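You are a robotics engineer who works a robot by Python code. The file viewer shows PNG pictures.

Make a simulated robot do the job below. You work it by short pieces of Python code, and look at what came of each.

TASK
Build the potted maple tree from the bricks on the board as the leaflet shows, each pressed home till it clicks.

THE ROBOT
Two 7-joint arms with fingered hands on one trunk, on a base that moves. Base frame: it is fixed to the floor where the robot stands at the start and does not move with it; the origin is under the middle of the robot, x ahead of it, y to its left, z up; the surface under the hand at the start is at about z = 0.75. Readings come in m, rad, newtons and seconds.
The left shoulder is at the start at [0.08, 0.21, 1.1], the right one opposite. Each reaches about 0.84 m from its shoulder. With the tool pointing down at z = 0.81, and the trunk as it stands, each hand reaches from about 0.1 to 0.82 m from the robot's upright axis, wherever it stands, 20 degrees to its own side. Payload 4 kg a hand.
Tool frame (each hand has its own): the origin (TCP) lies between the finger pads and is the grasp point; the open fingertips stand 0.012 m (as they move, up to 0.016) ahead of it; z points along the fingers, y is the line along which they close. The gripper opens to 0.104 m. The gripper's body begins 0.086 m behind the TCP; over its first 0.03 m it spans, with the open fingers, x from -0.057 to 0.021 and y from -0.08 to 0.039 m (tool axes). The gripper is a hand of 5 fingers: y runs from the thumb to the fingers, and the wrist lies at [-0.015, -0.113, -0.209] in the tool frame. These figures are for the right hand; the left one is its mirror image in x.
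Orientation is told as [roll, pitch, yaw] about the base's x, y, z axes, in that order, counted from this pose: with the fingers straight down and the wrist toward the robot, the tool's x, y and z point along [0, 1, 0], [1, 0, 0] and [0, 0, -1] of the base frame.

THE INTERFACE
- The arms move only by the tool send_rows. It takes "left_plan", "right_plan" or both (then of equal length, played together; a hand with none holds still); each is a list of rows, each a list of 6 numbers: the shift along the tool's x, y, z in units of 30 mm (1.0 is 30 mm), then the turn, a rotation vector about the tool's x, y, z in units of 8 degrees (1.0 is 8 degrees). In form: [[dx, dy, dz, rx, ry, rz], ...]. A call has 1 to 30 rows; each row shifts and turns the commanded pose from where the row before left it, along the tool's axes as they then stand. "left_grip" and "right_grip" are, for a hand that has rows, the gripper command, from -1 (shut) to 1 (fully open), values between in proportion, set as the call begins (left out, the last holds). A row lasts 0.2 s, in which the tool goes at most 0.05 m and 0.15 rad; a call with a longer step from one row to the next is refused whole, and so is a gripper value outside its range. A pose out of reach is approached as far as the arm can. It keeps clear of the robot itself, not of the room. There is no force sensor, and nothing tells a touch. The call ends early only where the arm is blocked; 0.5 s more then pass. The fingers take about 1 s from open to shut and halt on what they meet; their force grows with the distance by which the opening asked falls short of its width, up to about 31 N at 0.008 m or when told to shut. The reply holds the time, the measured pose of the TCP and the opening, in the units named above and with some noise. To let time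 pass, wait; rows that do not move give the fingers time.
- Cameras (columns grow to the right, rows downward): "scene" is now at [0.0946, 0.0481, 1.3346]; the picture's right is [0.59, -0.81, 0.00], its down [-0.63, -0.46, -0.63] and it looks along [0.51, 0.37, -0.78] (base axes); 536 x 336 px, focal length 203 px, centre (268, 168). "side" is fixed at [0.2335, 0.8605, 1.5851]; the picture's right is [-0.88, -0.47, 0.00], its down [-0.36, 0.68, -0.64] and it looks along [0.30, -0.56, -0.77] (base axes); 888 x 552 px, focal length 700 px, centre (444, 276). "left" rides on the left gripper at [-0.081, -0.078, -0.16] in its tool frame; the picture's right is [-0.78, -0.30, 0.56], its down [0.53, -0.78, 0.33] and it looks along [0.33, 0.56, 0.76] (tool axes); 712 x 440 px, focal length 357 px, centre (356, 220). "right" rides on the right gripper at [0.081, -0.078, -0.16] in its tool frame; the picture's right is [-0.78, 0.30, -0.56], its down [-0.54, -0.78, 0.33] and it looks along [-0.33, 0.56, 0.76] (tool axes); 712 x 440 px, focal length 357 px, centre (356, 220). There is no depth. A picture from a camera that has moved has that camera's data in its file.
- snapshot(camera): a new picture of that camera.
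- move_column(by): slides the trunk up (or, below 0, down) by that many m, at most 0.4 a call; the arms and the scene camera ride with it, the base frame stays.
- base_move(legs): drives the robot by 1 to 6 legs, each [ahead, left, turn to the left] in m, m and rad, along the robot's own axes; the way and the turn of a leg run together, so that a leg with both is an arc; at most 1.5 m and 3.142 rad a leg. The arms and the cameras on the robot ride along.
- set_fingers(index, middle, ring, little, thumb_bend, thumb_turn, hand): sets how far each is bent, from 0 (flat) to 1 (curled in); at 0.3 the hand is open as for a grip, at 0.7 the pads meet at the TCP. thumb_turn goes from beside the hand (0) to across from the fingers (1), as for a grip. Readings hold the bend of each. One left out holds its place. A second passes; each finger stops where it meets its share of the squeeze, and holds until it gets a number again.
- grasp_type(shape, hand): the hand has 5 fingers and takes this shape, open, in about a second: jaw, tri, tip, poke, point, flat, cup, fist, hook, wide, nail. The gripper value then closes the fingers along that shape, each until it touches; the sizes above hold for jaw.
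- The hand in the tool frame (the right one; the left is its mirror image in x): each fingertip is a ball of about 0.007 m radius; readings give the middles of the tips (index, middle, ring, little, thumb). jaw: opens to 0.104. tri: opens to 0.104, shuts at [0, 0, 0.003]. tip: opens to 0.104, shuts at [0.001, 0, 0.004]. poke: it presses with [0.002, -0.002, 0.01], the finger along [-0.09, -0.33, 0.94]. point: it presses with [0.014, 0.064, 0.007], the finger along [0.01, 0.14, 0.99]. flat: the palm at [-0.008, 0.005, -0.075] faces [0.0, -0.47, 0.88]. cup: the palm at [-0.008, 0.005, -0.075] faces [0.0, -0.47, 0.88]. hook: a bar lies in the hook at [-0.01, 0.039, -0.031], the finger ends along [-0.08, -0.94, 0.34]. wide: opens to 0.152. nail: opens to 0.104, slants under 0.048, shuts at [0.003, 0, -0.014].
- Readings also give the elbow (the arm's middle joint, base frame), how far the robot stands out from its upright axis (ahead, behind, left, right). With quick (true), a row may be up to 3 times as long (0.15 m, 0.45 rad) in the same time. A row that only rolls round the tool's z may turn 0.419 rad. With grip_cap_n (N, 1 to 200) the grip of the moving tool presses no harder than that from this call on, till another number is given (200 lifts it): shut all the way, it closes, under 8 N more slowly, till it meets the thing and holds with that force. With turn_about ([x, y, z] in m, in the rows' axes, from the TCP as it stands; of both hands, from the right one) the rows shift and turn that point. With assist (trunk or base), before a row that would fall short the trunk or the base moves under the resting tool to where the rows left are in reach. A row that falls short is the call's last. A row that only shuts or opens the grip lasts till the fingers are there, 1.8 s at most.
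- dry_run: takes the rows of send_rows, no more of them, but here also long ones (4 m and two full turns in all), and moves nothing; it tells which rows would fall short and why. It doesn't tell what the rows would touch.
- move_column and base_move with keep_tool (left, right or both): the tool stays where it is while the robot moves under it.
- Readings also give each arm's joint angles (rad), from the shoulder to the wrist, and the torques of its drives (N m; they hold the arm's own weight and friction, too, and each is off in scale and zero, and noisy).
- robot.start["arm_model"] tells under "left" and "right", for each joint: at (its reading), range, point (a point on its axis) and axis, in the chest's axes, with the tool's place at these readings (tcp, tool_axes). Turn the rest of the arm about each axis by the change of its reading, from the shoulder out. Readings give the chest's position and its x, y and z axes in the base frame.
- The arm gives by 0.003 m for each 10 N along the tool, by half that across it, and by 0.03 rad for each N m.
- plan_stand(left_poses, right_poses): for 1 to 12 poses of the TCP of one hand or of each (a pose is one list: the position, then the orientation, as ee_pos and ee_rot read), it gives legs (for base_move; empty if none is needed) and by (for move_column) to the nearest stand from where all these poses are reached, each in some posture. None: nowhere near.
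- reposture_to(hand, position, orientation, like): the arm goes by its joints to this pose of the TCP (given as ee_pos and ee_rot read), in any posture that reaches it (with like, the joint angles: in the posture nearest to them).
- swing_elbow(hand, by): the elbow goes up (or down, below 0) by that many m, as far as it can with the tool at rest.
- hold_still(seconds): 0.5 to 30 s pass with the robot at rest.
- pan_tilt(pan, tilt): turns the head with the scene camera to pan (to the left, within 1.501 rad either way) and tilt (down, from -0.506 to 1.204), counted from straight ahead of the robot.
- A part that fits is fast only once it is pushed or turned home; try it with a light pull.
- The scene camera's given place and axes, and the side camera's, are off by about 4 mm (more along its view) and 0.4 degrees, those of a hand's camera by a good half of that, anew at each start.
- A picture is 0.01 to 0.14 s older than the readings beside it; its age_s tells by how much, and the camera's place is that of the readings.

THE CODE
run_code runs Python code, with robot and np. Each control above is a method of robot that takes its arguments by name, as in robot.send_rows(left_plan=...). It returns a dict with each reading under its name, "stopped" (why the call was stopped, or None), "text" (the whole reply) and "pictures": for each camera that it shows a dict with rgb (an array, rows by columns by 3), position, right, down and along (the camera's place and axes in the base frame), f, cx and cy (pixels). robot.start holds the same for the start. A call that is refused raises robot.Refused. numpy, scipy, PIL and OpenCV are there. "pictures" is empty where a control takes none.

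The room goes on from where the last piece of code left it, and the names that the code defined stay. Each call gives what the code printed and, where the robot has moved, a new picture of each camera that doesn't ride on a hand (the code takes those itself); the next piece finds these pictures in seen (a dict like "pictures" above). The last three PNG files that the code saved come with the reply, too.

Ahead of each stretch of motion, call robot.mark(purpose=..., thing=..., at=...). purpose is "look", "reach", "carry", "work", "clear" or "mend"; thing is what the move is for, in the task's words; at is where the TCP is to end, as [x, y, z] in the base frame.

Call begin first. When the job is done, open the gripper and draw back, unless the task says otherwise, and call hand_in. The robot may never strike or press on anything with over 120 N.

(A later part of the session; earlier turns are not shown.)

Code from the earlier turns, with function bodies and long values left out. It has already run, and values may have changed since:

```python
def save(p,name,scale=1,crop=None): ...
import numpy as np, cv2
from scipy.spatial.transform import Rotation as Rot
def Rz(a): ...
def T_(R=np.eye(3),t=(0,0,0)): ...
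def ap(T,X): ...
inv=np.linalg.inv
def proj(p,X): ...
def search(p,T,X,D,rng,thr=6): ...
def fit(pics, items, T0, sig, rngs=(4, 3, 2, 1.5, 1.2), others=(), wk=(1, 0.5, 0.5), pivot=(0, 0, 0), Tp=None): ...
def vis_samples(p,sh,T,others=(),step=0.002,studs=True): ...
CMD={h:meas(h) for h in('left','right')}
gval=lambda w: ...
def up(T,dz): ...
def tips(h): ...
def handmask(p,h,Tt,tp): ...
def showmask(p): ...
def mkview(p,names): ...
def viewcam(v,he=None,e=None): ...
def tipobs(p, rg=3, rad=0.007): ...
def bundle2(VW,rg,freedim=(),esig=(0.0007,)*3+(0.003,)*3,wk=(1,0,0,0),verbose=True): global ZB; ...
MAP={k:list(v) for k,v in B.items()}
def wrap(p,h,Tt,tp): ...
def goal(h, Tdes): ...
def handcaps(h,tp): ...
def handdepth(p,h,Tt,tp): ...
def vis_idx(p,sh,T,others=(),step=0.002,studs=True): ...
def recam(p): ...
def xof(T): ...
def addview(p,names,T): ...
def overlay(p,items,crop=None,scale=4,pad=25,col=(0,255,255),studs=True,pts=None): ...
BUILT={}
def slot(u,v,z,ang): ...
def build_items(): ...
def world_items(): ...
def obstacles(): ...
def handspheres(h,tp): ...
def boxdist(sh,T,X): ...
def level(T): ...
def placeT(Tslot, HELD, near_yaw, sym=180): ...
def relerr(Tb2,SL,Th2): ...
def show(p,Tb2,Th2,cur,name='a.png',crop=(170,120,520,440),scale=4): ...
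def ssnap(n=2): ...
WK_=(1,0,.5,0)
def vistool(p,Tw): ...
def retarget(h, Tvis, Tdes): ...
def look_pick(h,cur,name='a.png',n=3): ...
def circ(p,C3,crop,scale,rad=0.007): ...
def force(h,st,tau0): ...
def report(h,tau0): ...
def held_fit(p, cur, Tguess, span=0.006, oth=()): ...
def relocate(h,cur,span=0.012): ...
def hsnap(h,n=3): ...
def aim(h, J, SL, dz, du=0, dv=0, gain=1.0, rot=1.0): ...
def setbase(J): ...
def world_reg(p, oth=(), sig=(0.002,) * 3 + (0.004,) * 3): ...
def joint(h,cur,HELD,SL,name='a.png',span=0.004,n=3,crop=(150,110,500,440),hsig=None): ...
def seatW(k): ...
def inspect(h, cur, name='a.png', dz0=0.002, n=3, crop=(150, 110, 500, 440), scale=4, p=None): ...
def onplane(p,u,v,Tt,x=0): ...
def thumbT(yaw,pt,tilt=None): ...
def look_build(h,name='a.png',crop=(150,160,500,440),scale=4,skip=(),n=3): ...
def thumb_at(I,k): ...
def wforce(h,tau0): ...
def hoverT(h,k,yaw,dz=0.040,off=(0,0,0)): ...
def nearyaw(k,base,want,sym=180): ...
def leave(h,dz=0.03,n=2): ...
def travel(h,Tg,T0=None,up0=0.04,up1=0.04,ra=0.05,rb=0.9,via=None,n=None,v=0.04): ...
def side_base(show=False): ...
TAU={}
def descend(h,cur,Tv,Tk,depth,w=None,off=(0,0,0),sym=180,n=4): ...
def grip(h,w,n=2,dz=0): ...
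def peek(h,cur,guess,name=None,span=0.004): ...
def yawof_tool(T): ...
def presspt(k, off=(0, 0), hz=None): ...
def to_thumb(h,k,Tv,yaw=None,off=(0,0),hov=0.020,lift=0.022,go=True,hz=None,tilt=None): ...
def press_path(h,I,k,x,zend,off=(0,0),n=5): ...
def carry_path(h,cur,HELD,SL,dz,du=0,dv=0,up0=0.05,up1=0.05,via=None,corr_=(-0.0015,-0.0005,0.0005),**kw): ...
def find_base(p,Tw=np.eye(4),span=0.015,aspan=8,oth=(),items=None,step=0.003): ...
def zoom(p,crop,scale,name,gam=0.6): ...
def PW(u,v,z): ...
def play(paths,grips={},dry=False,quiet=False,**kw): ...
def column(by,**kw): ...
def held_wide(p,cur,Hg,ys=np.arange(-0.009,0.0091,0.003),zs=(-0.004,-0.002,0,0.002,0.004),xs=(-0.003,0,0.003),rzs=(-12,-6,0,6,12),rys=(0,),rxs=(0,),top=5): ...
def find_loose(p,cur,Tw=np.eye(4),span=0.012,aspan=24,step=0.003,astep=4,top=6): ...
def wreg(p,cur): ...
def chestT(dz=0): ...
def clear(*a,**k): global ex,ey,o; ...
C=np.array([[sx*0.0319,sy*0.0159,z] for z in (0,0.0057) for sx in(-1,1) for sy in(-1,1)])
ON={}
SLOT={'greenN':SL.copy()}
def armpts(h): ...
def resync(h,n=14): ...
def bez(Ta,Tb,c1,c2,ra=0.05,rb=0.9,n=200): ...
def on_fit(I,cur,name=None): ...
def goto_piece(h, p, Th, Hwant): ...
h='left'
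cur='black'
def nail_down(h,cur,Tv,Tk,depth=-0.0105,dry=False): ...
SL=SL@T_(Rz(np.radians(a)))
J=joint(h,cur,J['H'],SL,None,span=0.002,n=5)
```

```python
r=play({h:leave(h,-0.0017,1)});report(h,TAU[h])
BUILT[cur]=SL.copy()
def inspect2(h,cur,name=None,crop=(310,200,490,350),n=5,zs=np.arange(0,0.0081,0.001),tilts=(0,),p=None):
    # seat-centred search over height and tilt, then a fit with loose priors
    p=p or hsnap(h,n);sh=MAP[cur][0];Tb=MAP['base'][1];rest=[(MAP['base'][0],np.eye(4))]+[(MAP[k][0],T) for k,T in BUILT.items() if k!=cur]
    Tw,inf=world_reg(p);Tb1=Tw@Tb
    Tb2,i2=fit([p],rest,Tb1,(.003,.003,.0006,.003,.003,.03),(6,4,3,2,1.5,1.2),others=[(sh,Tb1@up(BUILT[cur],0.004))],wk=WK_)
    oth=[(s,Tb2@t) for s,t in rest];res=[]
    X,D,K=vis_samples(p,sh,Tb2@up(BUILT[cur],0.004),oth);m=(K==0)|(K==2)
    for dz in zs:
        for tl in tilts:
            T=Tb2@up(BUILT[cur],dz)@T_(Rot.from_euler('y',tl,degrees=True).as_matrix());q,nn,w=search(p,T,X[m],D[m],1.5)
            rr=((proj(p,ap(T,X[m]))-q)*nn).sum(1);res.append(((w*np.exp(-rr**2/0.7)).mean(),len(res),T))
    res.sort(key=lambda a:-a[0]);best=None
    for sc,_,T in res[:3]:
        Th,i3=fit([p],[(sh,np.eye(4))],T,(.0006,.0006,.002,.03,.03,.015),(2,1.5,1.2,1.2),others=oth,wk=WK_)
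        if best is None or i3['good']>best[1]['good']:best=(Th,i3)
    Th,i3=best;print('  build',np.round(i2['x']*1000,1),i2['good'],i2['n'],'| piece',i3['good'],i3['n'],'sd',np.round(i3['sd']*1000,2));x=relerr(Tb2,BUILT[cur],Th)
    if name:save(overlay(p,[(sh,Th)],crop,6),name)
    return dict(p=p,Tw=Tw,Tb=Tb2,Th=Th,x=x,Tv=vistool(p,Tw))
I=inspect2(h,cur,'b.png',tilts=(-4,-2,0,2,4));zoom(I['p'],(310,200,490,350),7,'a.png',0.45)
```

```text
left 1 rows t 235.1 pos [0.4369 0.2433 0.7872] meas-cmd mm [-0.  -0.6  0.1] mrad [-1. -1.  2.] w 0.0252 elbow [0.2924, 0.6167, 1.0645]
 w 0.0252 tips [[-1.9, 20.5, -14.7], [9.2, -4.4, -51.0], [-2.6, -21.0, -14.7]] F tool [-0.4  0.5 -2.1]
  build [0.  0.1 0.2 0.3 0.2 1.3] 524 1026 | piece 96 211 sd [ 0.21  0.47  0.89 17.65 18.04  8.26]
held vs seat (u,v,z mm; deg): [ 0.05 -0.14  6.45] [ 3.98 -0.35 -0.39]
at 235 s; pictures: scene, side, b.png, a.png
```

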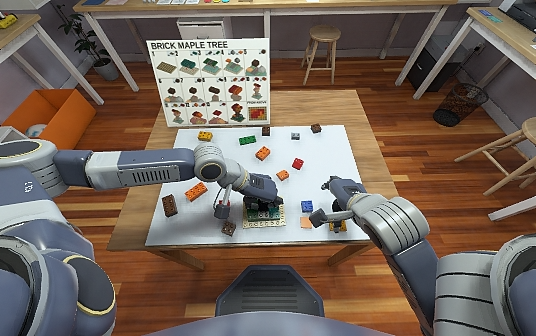

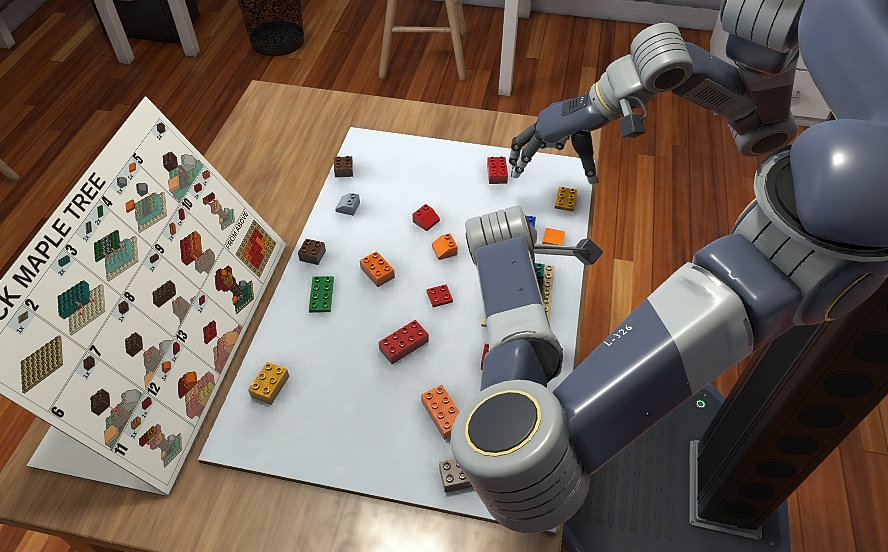

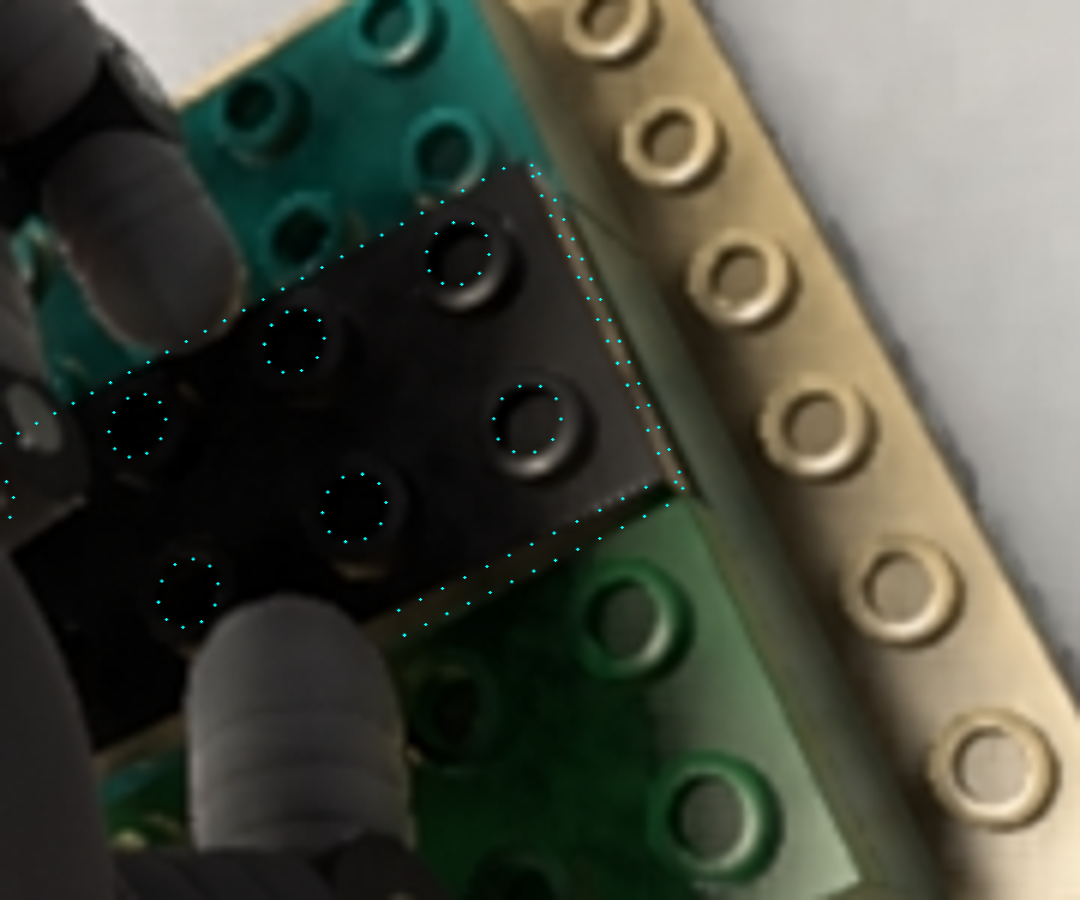

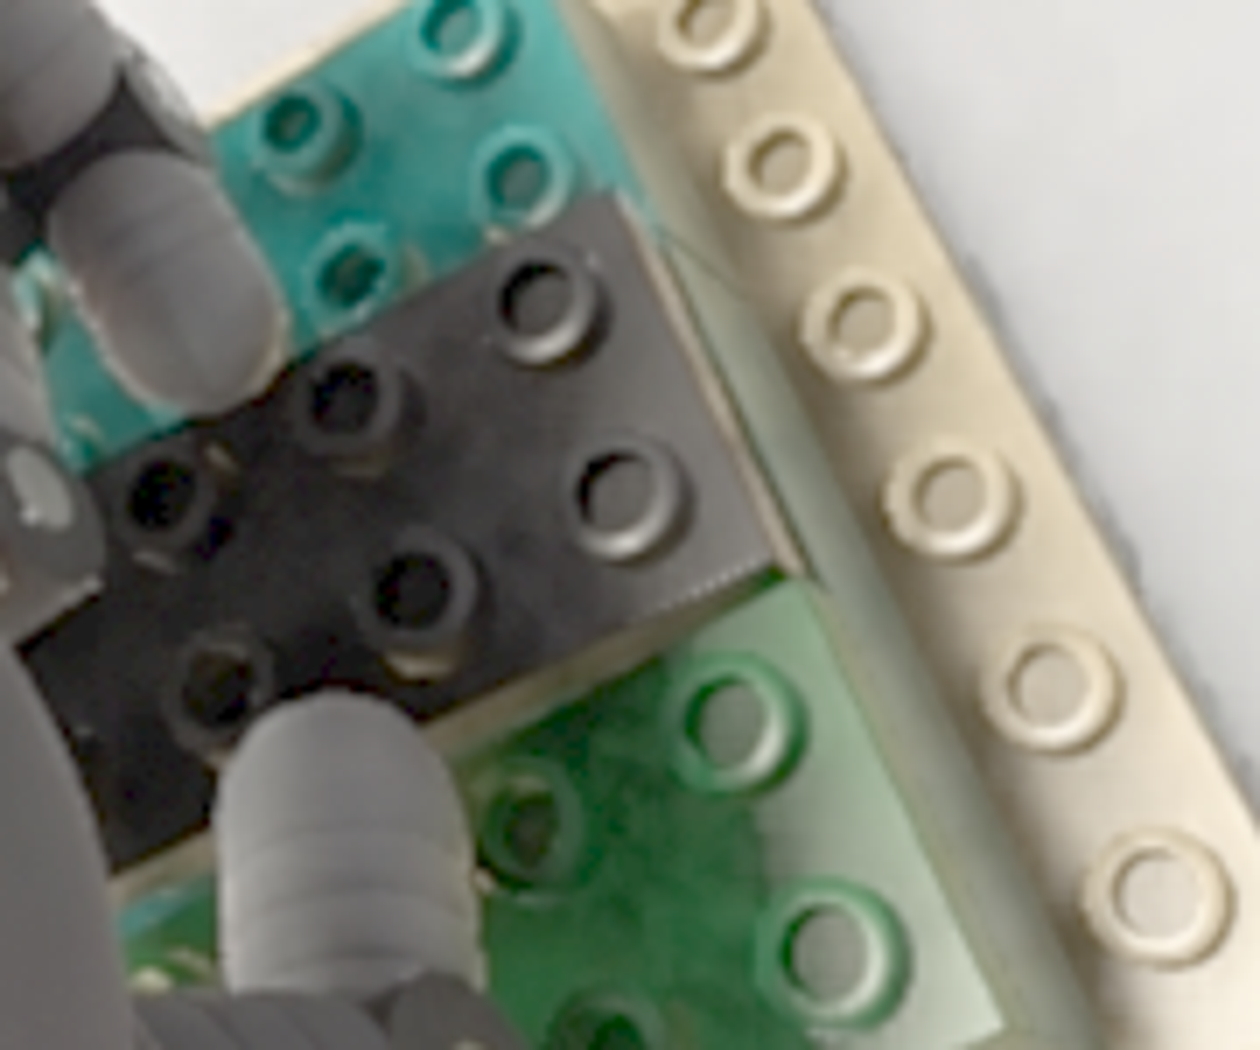

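```python
r=play({h:[up(CMD[h],0.0015),up(CMD[h],0.002)]},{h:gval(0.044)});report(h,TAU[h])
I=inspect2(h,cur,'b.png',tilts=(-2,0,2));zoom(I['p'],(310,200,490,350),7,'a.png',0.45)
```

```text
left 2 rows t 236.0 pos [0.4374 0.2434 0.7877] meas-cmd mm [ 0.5 -0.5 -1.4] mrad [-3.  2.  1.] w 0.0418 elbow [0.2885, 0.6175, 1.0668]
 w 0.0418 tips [[-0.5, 28.2, -13.8], [8.6, -3.9, -50.2], [-1.1, -28.8, -14.7]] F tool [-0.2  1.5  1.6]
  build [0.  0.1 0.2 0.4 0.5 1.2] 484 1038 | piece 34 220 sd [ 0.36  0.45  0.91 25.09 19.46 11.25]
held vs seat (u,v,z mm; deg): [-0.12  0.08  0.09] [ 0.05 -0.17 -0.03]
at 236 s; pictures: scene, side, b.png, a.png
```

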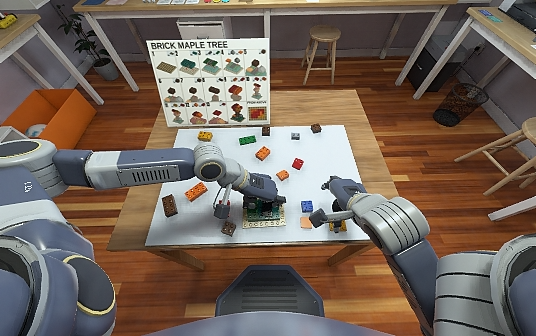

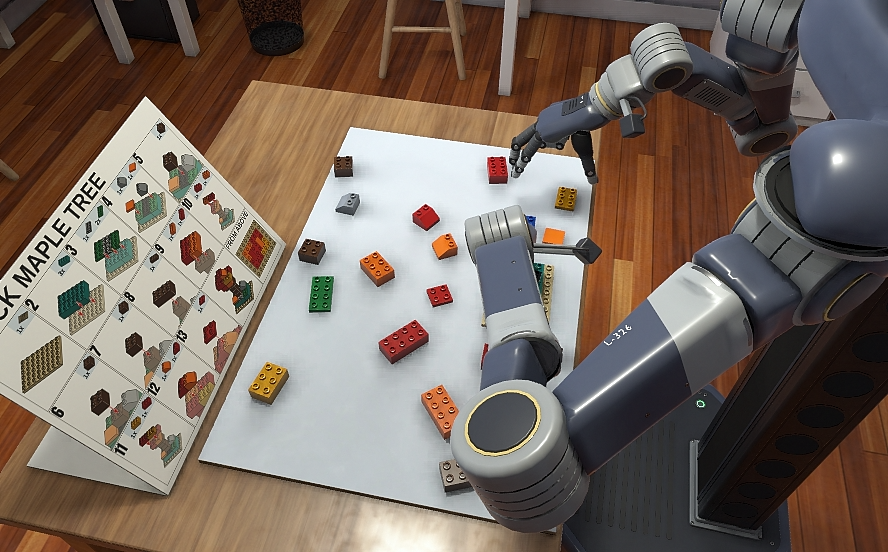

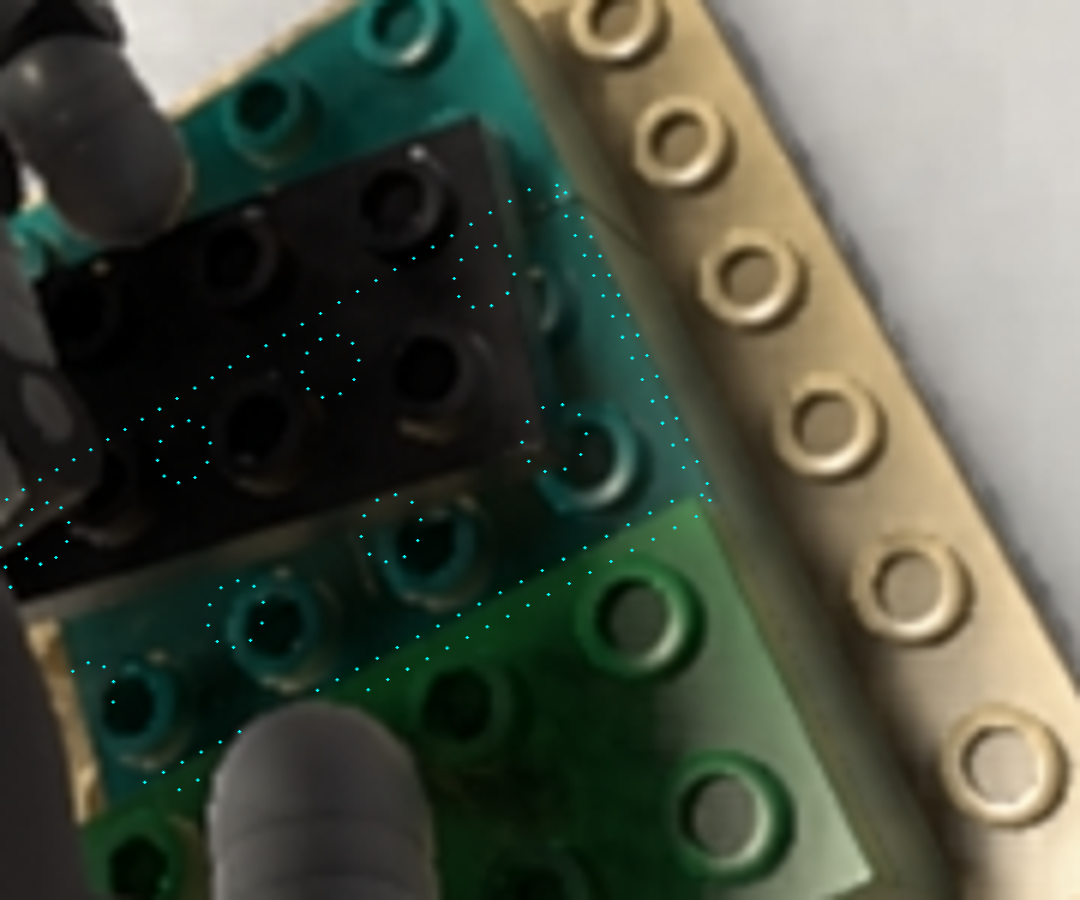

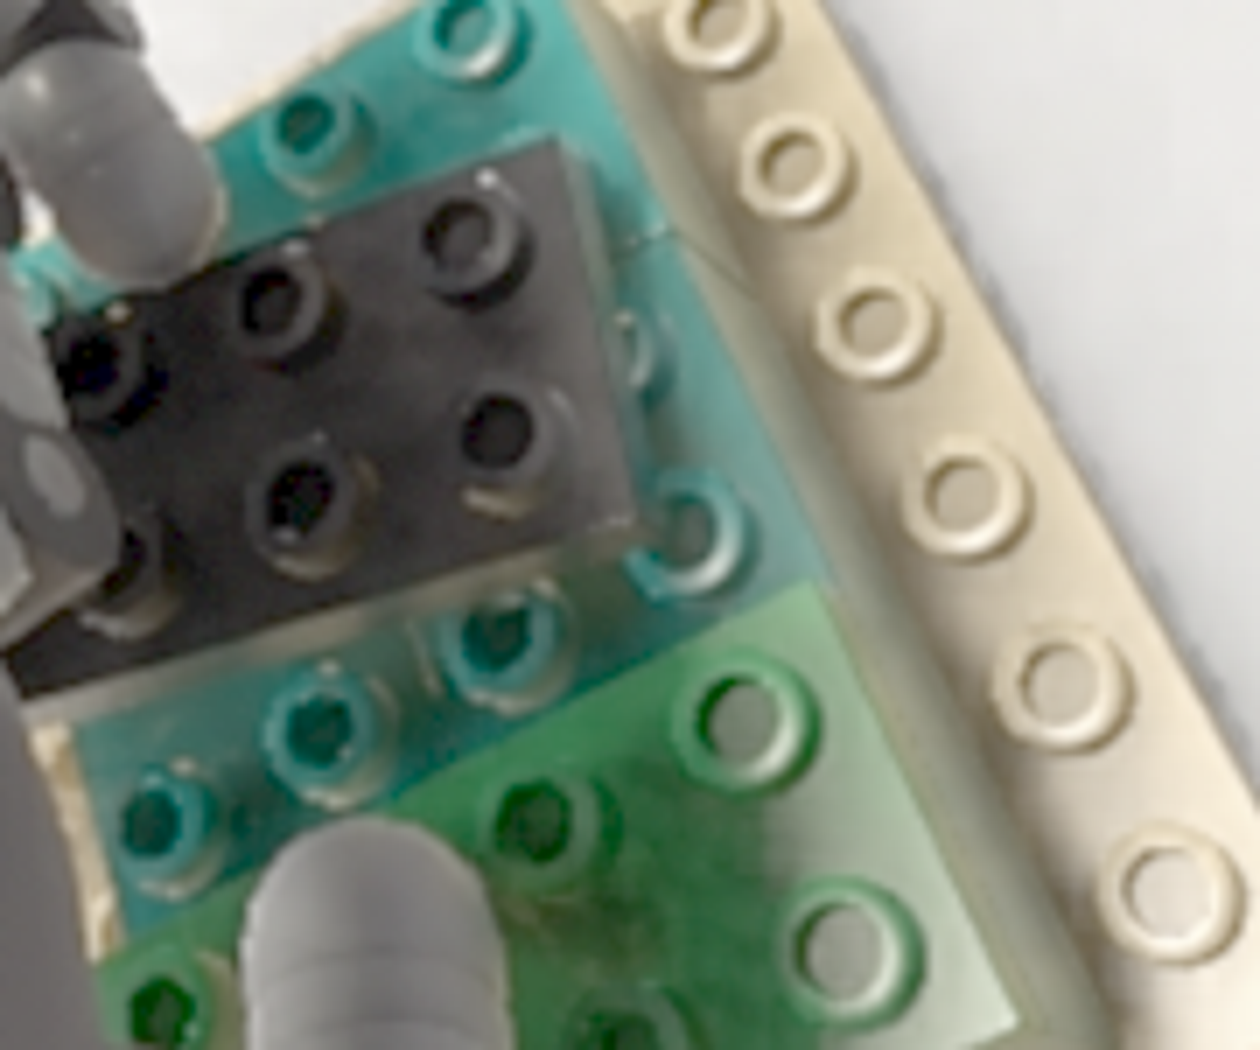

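```python
del BUILT[cur];SLOT[cur]=SL.copy();p=I['p']
Lg=T_(t=(0.012,0.008,0.0044))@SL@T_(Rz(np.radians(-10)))
Hg=inv(p['tool'])@I['Tb']@Lg
Hx=held_wide(p,cur,Hg,ys=(-.004,-.002,0,.002,.004),zs=(-.002,0),xs=(-.004,-.002,0,.002,.004),rzs=(-4,0,4),rys=(0,),rxs=(-8,0,8),top=12)
x=relerr(I['Tb'],SL,p['tool']@Hx)
Lc=inv(I['Tb']@T_(t=SL[:3,3]))@p['tool']
print(np.round(ap(Lc@Hx,C[:4])*1000,1));print('tips vs seat',np.round(ap(Lc,p['tips'][[0,4]])*1000,1))
save(overlay(p,[(MAP[cur][0],p['tool']@Hx)],(290,190,470,340),6),'b.png')
```

```text
wide: in tool [ 2.6 11.8 -7.2] rot vs guess (tool axes) [0.6 3.3 0.9] 106 233
held vs seat (u,v,z mm; deg): [12.38  4.85  7.31] [  3.2    0.86 -10.97]
[[ 21.9 -29.4   5.3]
 [ -9.3 -23.4   5.9]
 [ 34.1  33.1   8.7]
 [  2.9  39.1   9.4]]
tips vs seat [[ 28.9   2.2  14. ]
 [-28.1   1.7  15.5]]
at 236 s; pictures: b.png
```

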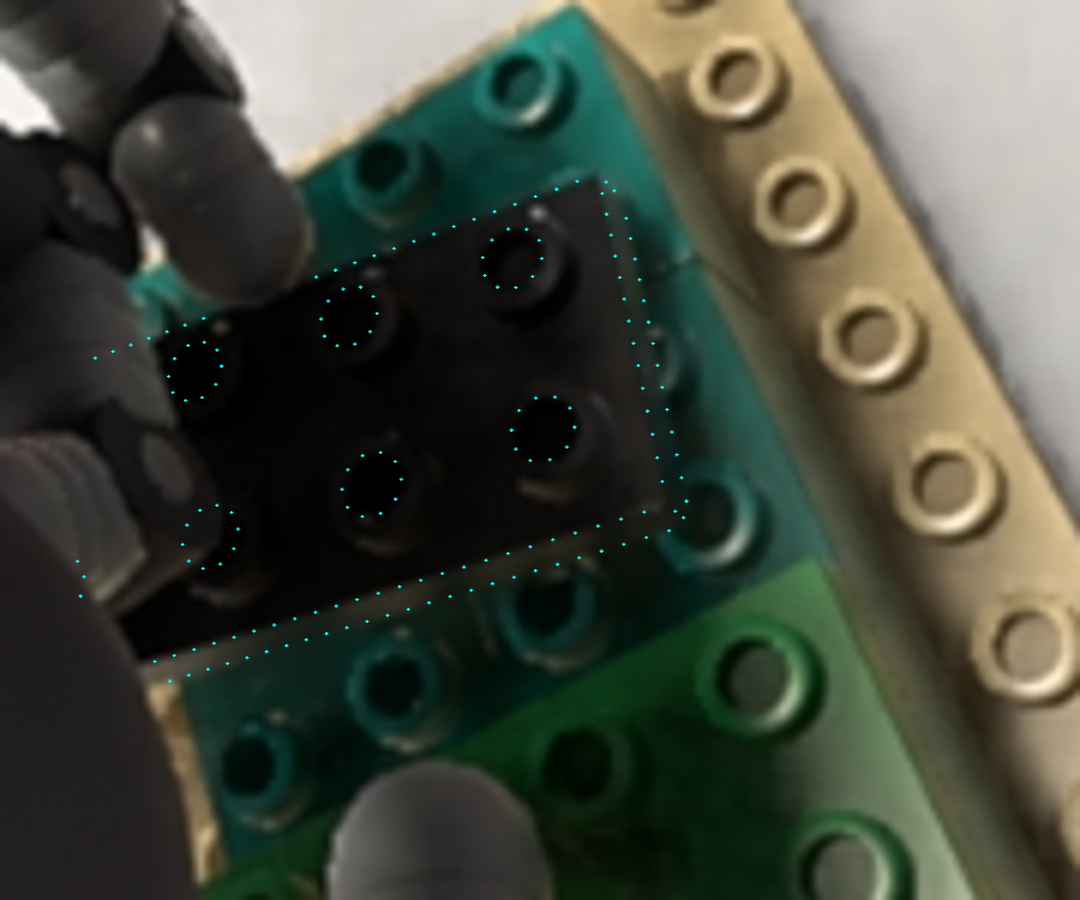

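```python
Rb=I['Tb'][:3,:3];setbase(I)
def shifted(T,du,dv,dz):
    T=T.copy();T[:3,3]+=MAP['base'][1][:3,:3]@np.array([du,dv,dz]);return T
pa=[shifted(CMD[h],0.005,0,0.0025),shifted(CMD[h],0.011,0,0.006)]
robot.mark(purpose='clear',thing='left fingers off the black plate',at=[float(a) for a in pa[-1][:3,3]])
r=play({h:pa});report(h,TAU[h])
Lx=inv(I['Tb'])@p['tool']@Hx;ON[cur]=T_(Rz(np.arctan2(Lx[1,0],Lx[0,0])),[Lx[0,3]+0.0015,Lx[1,3]+0.0015,SL[2,3]+0.0044]);BUILT[cur]=ON[cur].copy()
I=look_build(h,None,skip=(cur,),n=4);p=I['p']
Hx=held_wide(p,cur,inv(p['tool'])@I['Tb']@ON[cur],ys=(-.004,-.002,0,.002,.004,.008),zs=(-.002,0),xs=(-.004,-.002,0,.002,.004),rzs=(-4,0,4),rys=(0,),rxs=(0,),top=12)
x=relerr(I['Tb'],SL,p['tool']@Hx);save(overlay(p,[(MAP[cur][0],p['tool']@Hx)],(290,190,470,340),6),'b.png')
```

```text
left 2 rows t 237.1 pos [0.4419 0.2358 0.7961] meas-cmd mm [1.5 2.3 1. ] mrad [ 1. -1.  1.] w 0.0443 elbow [0.3016, 0.6113, 1.0652]
 w 0.0443 tips [[-1.5, 29.4, -13.7], [8.7, -3.3, -48.2], [-1.6, -30.7, -14.7]] F tool [-0.   1.1  1. ]
  world [ 0.9 -1.1 -0.2  1.  -2.  -0.9] 599 build [ 0.1 -0.1  0.3  0.1  1.2  0.8] 548 1080
  wide: in tool [ 3.2 12.4  0.4] rot vs guess (tool axes) [-15.3  -0.9   1.6] 129 259
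held vs seat (u,v,z mm; deg): [22.68  5.59  5.75] [  0.63 -15.4  -11.46]
at 237 s; pictures: scene, side, b.png
```

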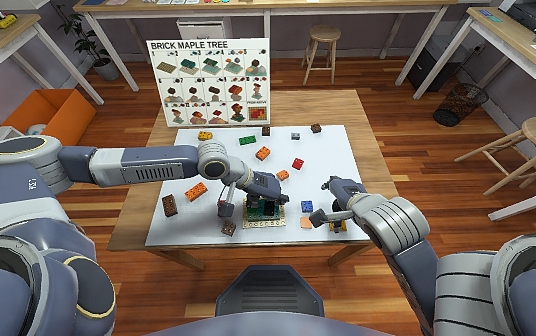

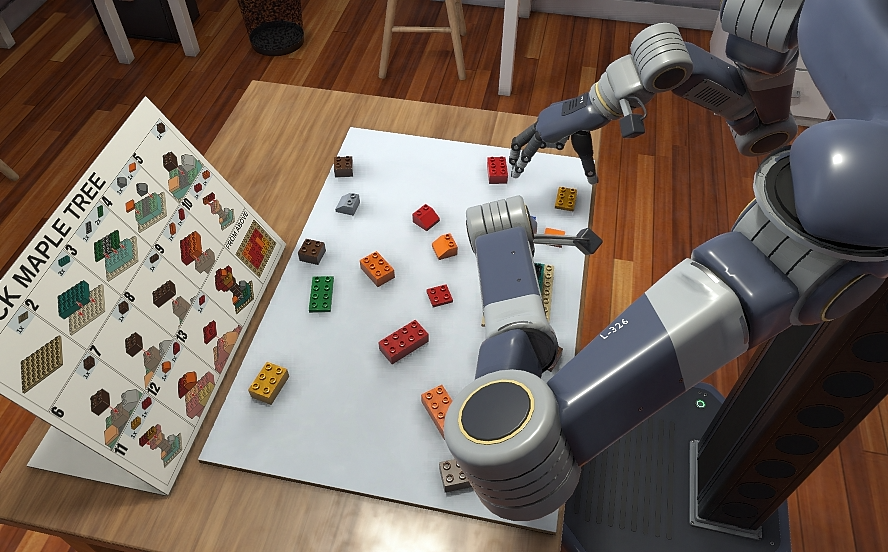

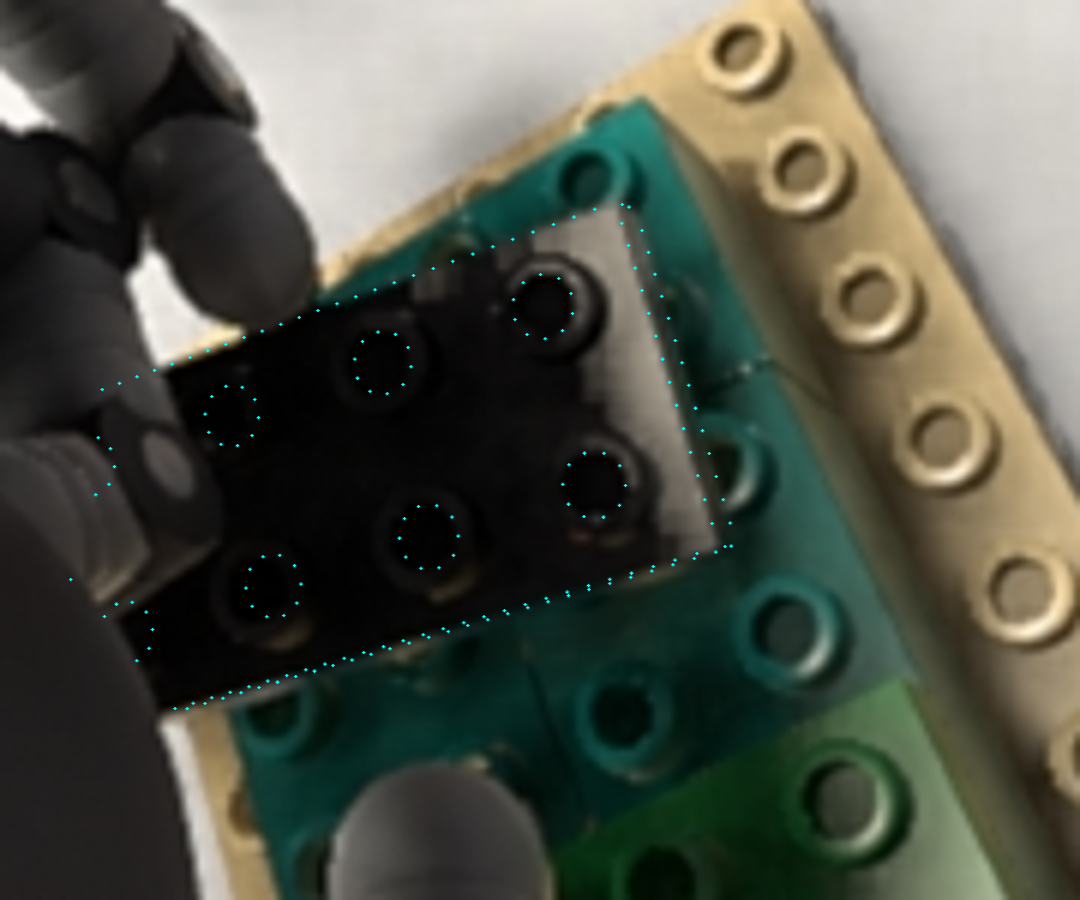

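```python
def tipsvs(I,SL): return ap(inv(I['Tb']@T_(t=SL[:3,3]))@I['p']['tool'],I['p']['tips'][[0,4]])
def tipmove(h,I,SL,ind,zth):
    # command that puts the index tip at ind (seat frame) and the thumb tip at height zth, by a turn about the seat's v axis
    S=I['Tb']@T_(t=SL[:3,3]);a,b=tipsvs(I,SL);L=np.linalg.norm((a-b)[[0,2]])
    cur_=np.arcsin((b[2]-a[2])/L);want=np.arcsin((zth-ind[2])/L);Rl=Rot.from_rotvec(S[:3,1]*(want-cur_)).as_matrix()
    Tt=I['p']['tool'];pn=ap(S,np.array(ind))+Rl@(Tt[:3,3]-ap(S,a))
    return T_(Rl@CMD[h][:3,:3],CMD[h][:3,3]+pn-Tt[:3,3])
tv=tipsvs(I,SL);print(np.round(tv*1000,1))
G1=tipmove(h,I,SL,tv[0]*[1,1,0]+[0,-0.001,0.016],0.019);G2=tipmove(h,I,SL,tv[0]*[1,1,0]+[-0.007,-0.003,0.0145],0.0185);G3=tipmove(h,I,SL,tv[0]*[1,1,0]+[-0.014,-0.005,0.014],0.0185)
robot.mark(purpose='mend',thing='black plate, slide it back onto its place',at=[float(a) for a in G3[:3,3]])
r=play({h:[G1,G2,G3]});report(h,TAU[h])
def refit_on(h,cur,guess,name='b.png',crop=(290,190,490,350),**kw):
    ON[cur]=guess;BUILT[cur]=guess.copy();I=look_build(h,None,skip=(cur,),n=4);p=I['p']
    k=dict(ys=(-.006,-.004,-.002,0,.002,.004),zs=(-.002,0),xs=(-.004,-.002,0,.002,.004),rzs=(-8,-4,0,4),rys=(0,),rxs=(0,),top=12);k.update(kw)
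    Hx=held_wide(p,cur,inv(p['tool'])@I['Tb']@guess,**k);I['Th']=p['tool']@Hx
    I['x']=relerr(I['Tb'],SLOT[cur],I['Th']);print('  tips',np.round(tipsvs(I,SLOT[cur])*1000,1).tolist())
    if name:save(overlay(p,[(MAP[cur][0],I['Th'])],crop,6),name)
    return I
I=refit_on(h,cur,T_(t=(0.010,0.001,0.0055))@SL@T_(Rz(np.radians(-8))))
```

```text
[[ 39.8   1.9  19.9]
 [-20.3   1.9  21.6]]
left 3 rows t 238.4 pos [0.4304 0.2474 0.7904] meas-cmd mm [-0.6  1.6 -0.2] mrad [-5.  1.  3.] w 0.0433 elbow [0.2994, 0.6163, 1.0719]
 w 0.0433 tips [[-1.5, 29.4, -13.7], [8.7, -3.3, -48.2], [-1.6, -30.7, -14.7]] F tool [0.2 0.8 0.3]
  world [ 0.6 -1.3 -0.3  0.5 -1.3 -0.5] 664 build [ 0.3 -0.2  0.   0.4 -0.   1. ] 482 967
  wide: in tool [ 1.3 11.6 -4.7] rot vs guess (tool axes) [ 0.9  1.4 -8.1] 114 245
held vs seat (u,v,z mm; deg): [ 7.81 -1.49  6.56] [ 1.69  1.54 -0.08]
  tips [[26.1, -3.6, 14.7], [-33.9, -3.8, 19.1]]
at 238 s; pictures: scene, side, b.png
```

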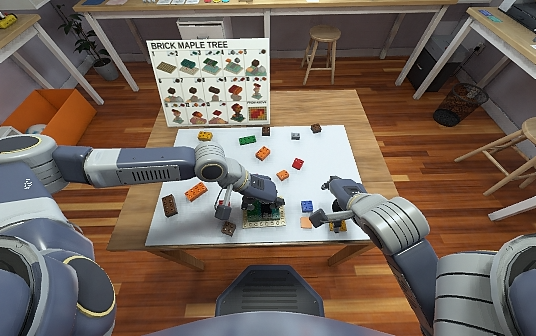

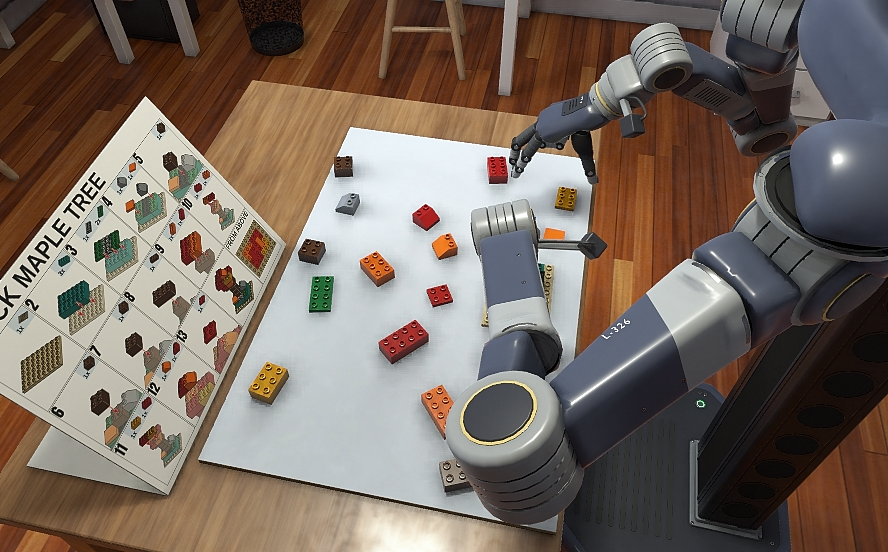

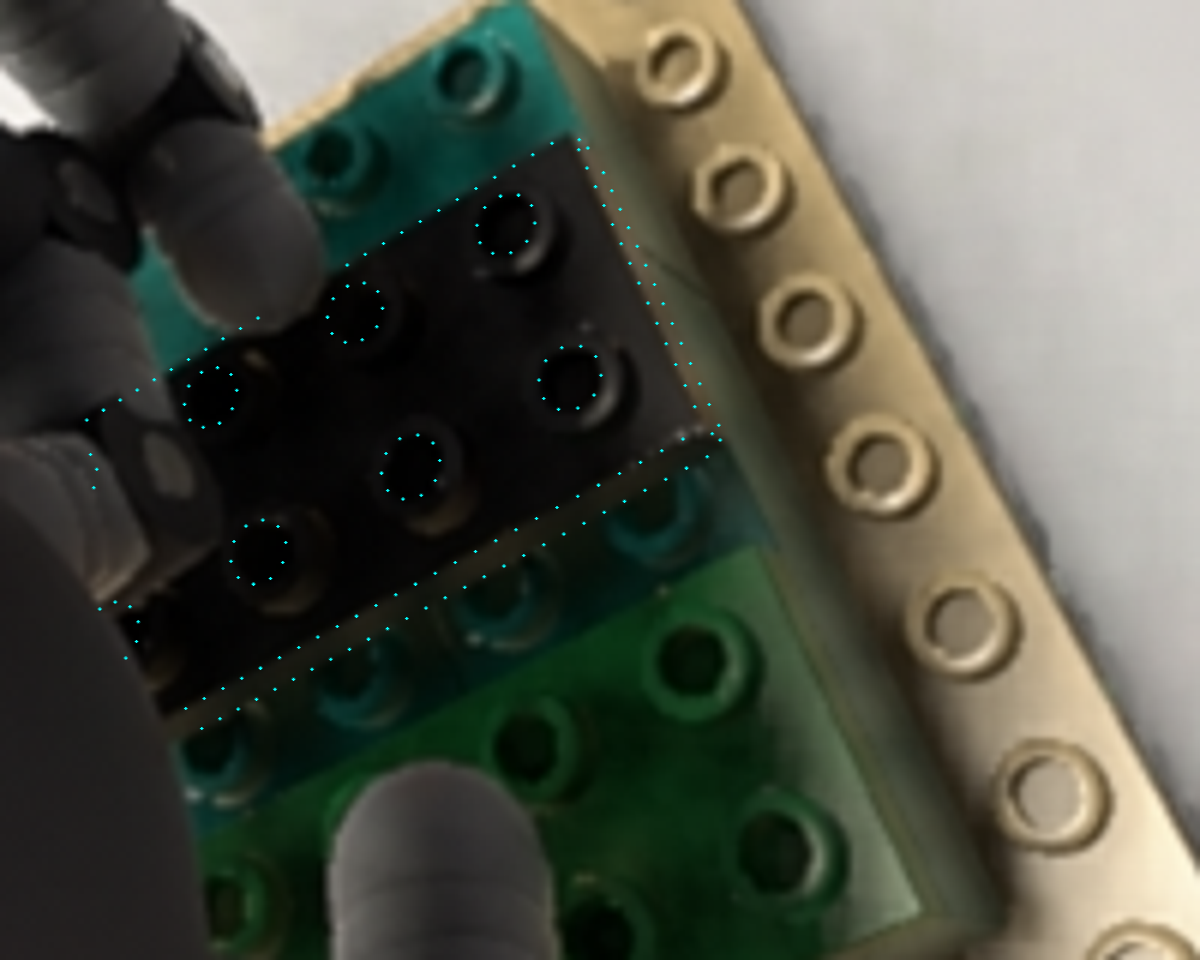

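```python
tv=tipsvs(I,SL);b=tv[0]*[1,1,0]
G1=tipmove(h,I,SL,b+[-0.005,0.0007,0.0138],0.0185);G2=tipmove(h,I,SL,b+[-0.0083,0.0011,0.013],0.0182);G3=tipmove(h,I,SL,b+[-0.0085,0.0011,0.0112],0.018)
r=play({h:[G1,G2,G3]});report(h,TAU[h])
I=refit_on(h,cur,T_(t=(0.0,0.0,0.0045))@SL,ys=(-.002,0,.002),xs=(-.002,0,.002),zs=(-.002,-.001,0,.001),rzs=(-3,0,3),rxs=(-5,0,5));zoom(I['p'],(290,190,490,350),6,'a.png',0.45)
```

```text
left 3 rows t 239.4 pos [0.4302 0.2532 0.7898] meas-cmd mm [ 1.  -1.4  1.5] mrad [-2.  1.  3.] w 0.0436 elbow [0.3029, 0.6142, 1.0814]
 w 0.0436 tips [[-1.5, 29.4, -13.7], [8.7, -3.3, -48.2], [-1.6, -30.7, -14.7]] F tool [-0.7  1.9  0.1]
  world [ 0.6 -0.2 -0.7  1.3 -1.6  1.6] 718 build [ 0.  -0.   0.3  0.4 -0.2 -0.8] 458 911
  wide: in tool [ 0.2 10.8 -6.8] rot vs guess (tool axes) [ 7.6 -1.5  3.3] 73 250
held vs seat (u,v,z mm; deg): [-0.24 -2.23  6.63] [-1.88  7.39 -3.71]
  tips [[19.0, -3.4, 11.8], [-40.7, -3.6, 18.7]]
at 240 s; pictures: scene, side, b.png, a.png
```

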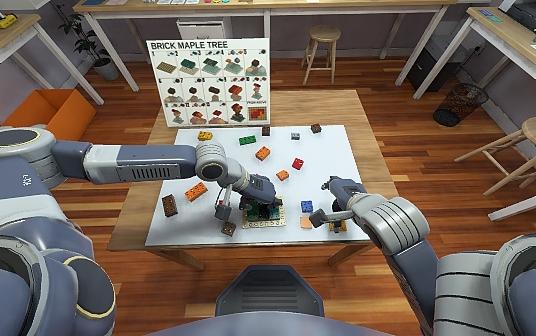

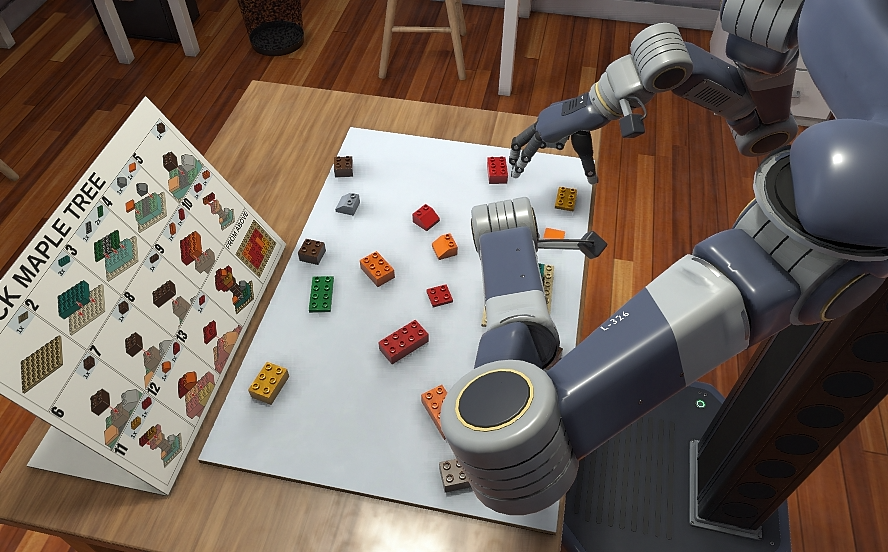

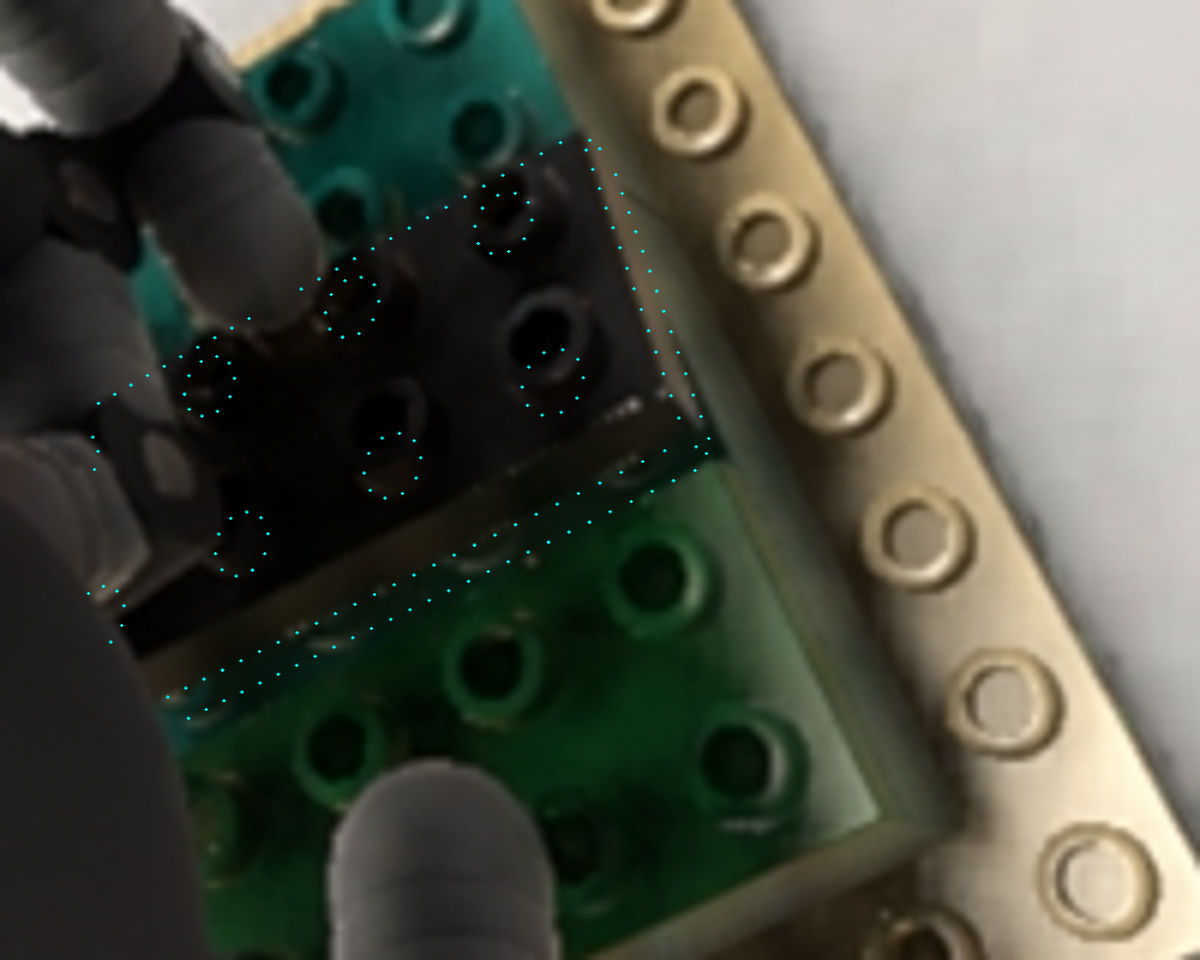

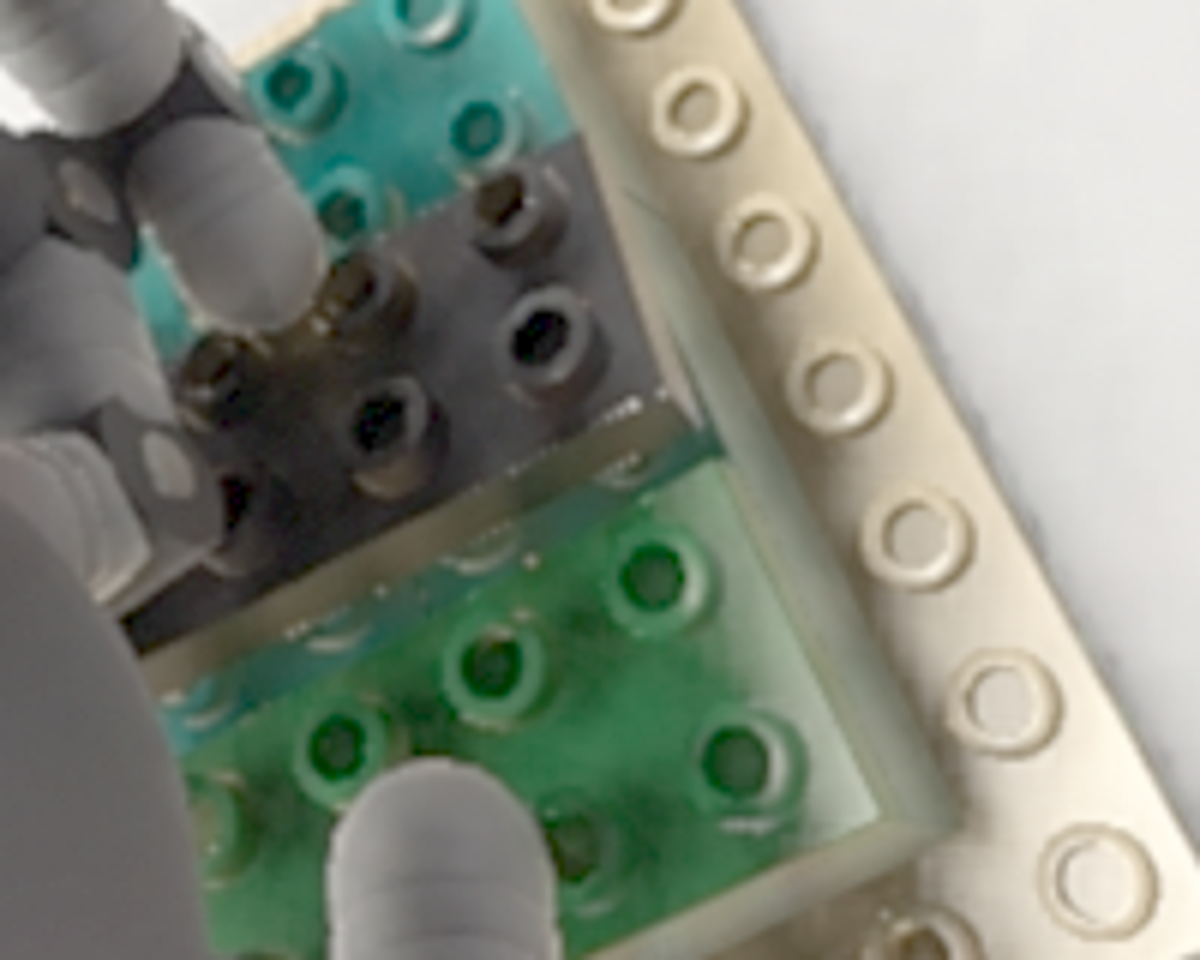

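```python
p=I['p'];g=T_(t=(0.001,-0.001,0.006))@T_(t=SL[:3,3])@T_(Rot.from_euler('y',20,degrees=True).as_matrix())@T_(SL[:3,:3])
Hx=held_wide(p,cur,inv(p['tool'])@I['Tb']@g,ys=(-.002,0,.002,.004),zs=(-.002,0,.002),xs=(-.002,0,.002),rzs=(-3,0,3),rys=(-3,0,3),rxs=(-6,0,6,12),top=12)
x=relerr(I['Tb'],SL,p['tool']@Hx);Lc=inv(I['Tb']@T_(t=SL[:3,3]))@p['tool']
print(np.round(ap(Lc@Hx,C)*1000,1));save(overlay(p,[(MAP[cur][0],p['tool']@Hx)],(290,190,490,350),6),'b.png')
```

```text
wide: in tool [ 0.5 12.3 -7.8] rot vs guess (tool axes) [-3.2  1.6  2.4] 102 238
held vs seat (u,v,z mm; deg): [ 1.35 -1.84  7.5 ] [ 1.74 16.69 -2.02]
[[ 15.3 -34.2   2.1]
 [-15.1 -33.2  11.3]
 [ 17.8  29.5   3.7]
 [-12.6  30.5  12.9]
 [ 17.  -34.4   7.6]
 [-13.5 -33.4  16.7]
 [ 19.5  29.3   9.2]
 [-11.   30.3  18.3]]
at 240 s; pictures: b.png
```

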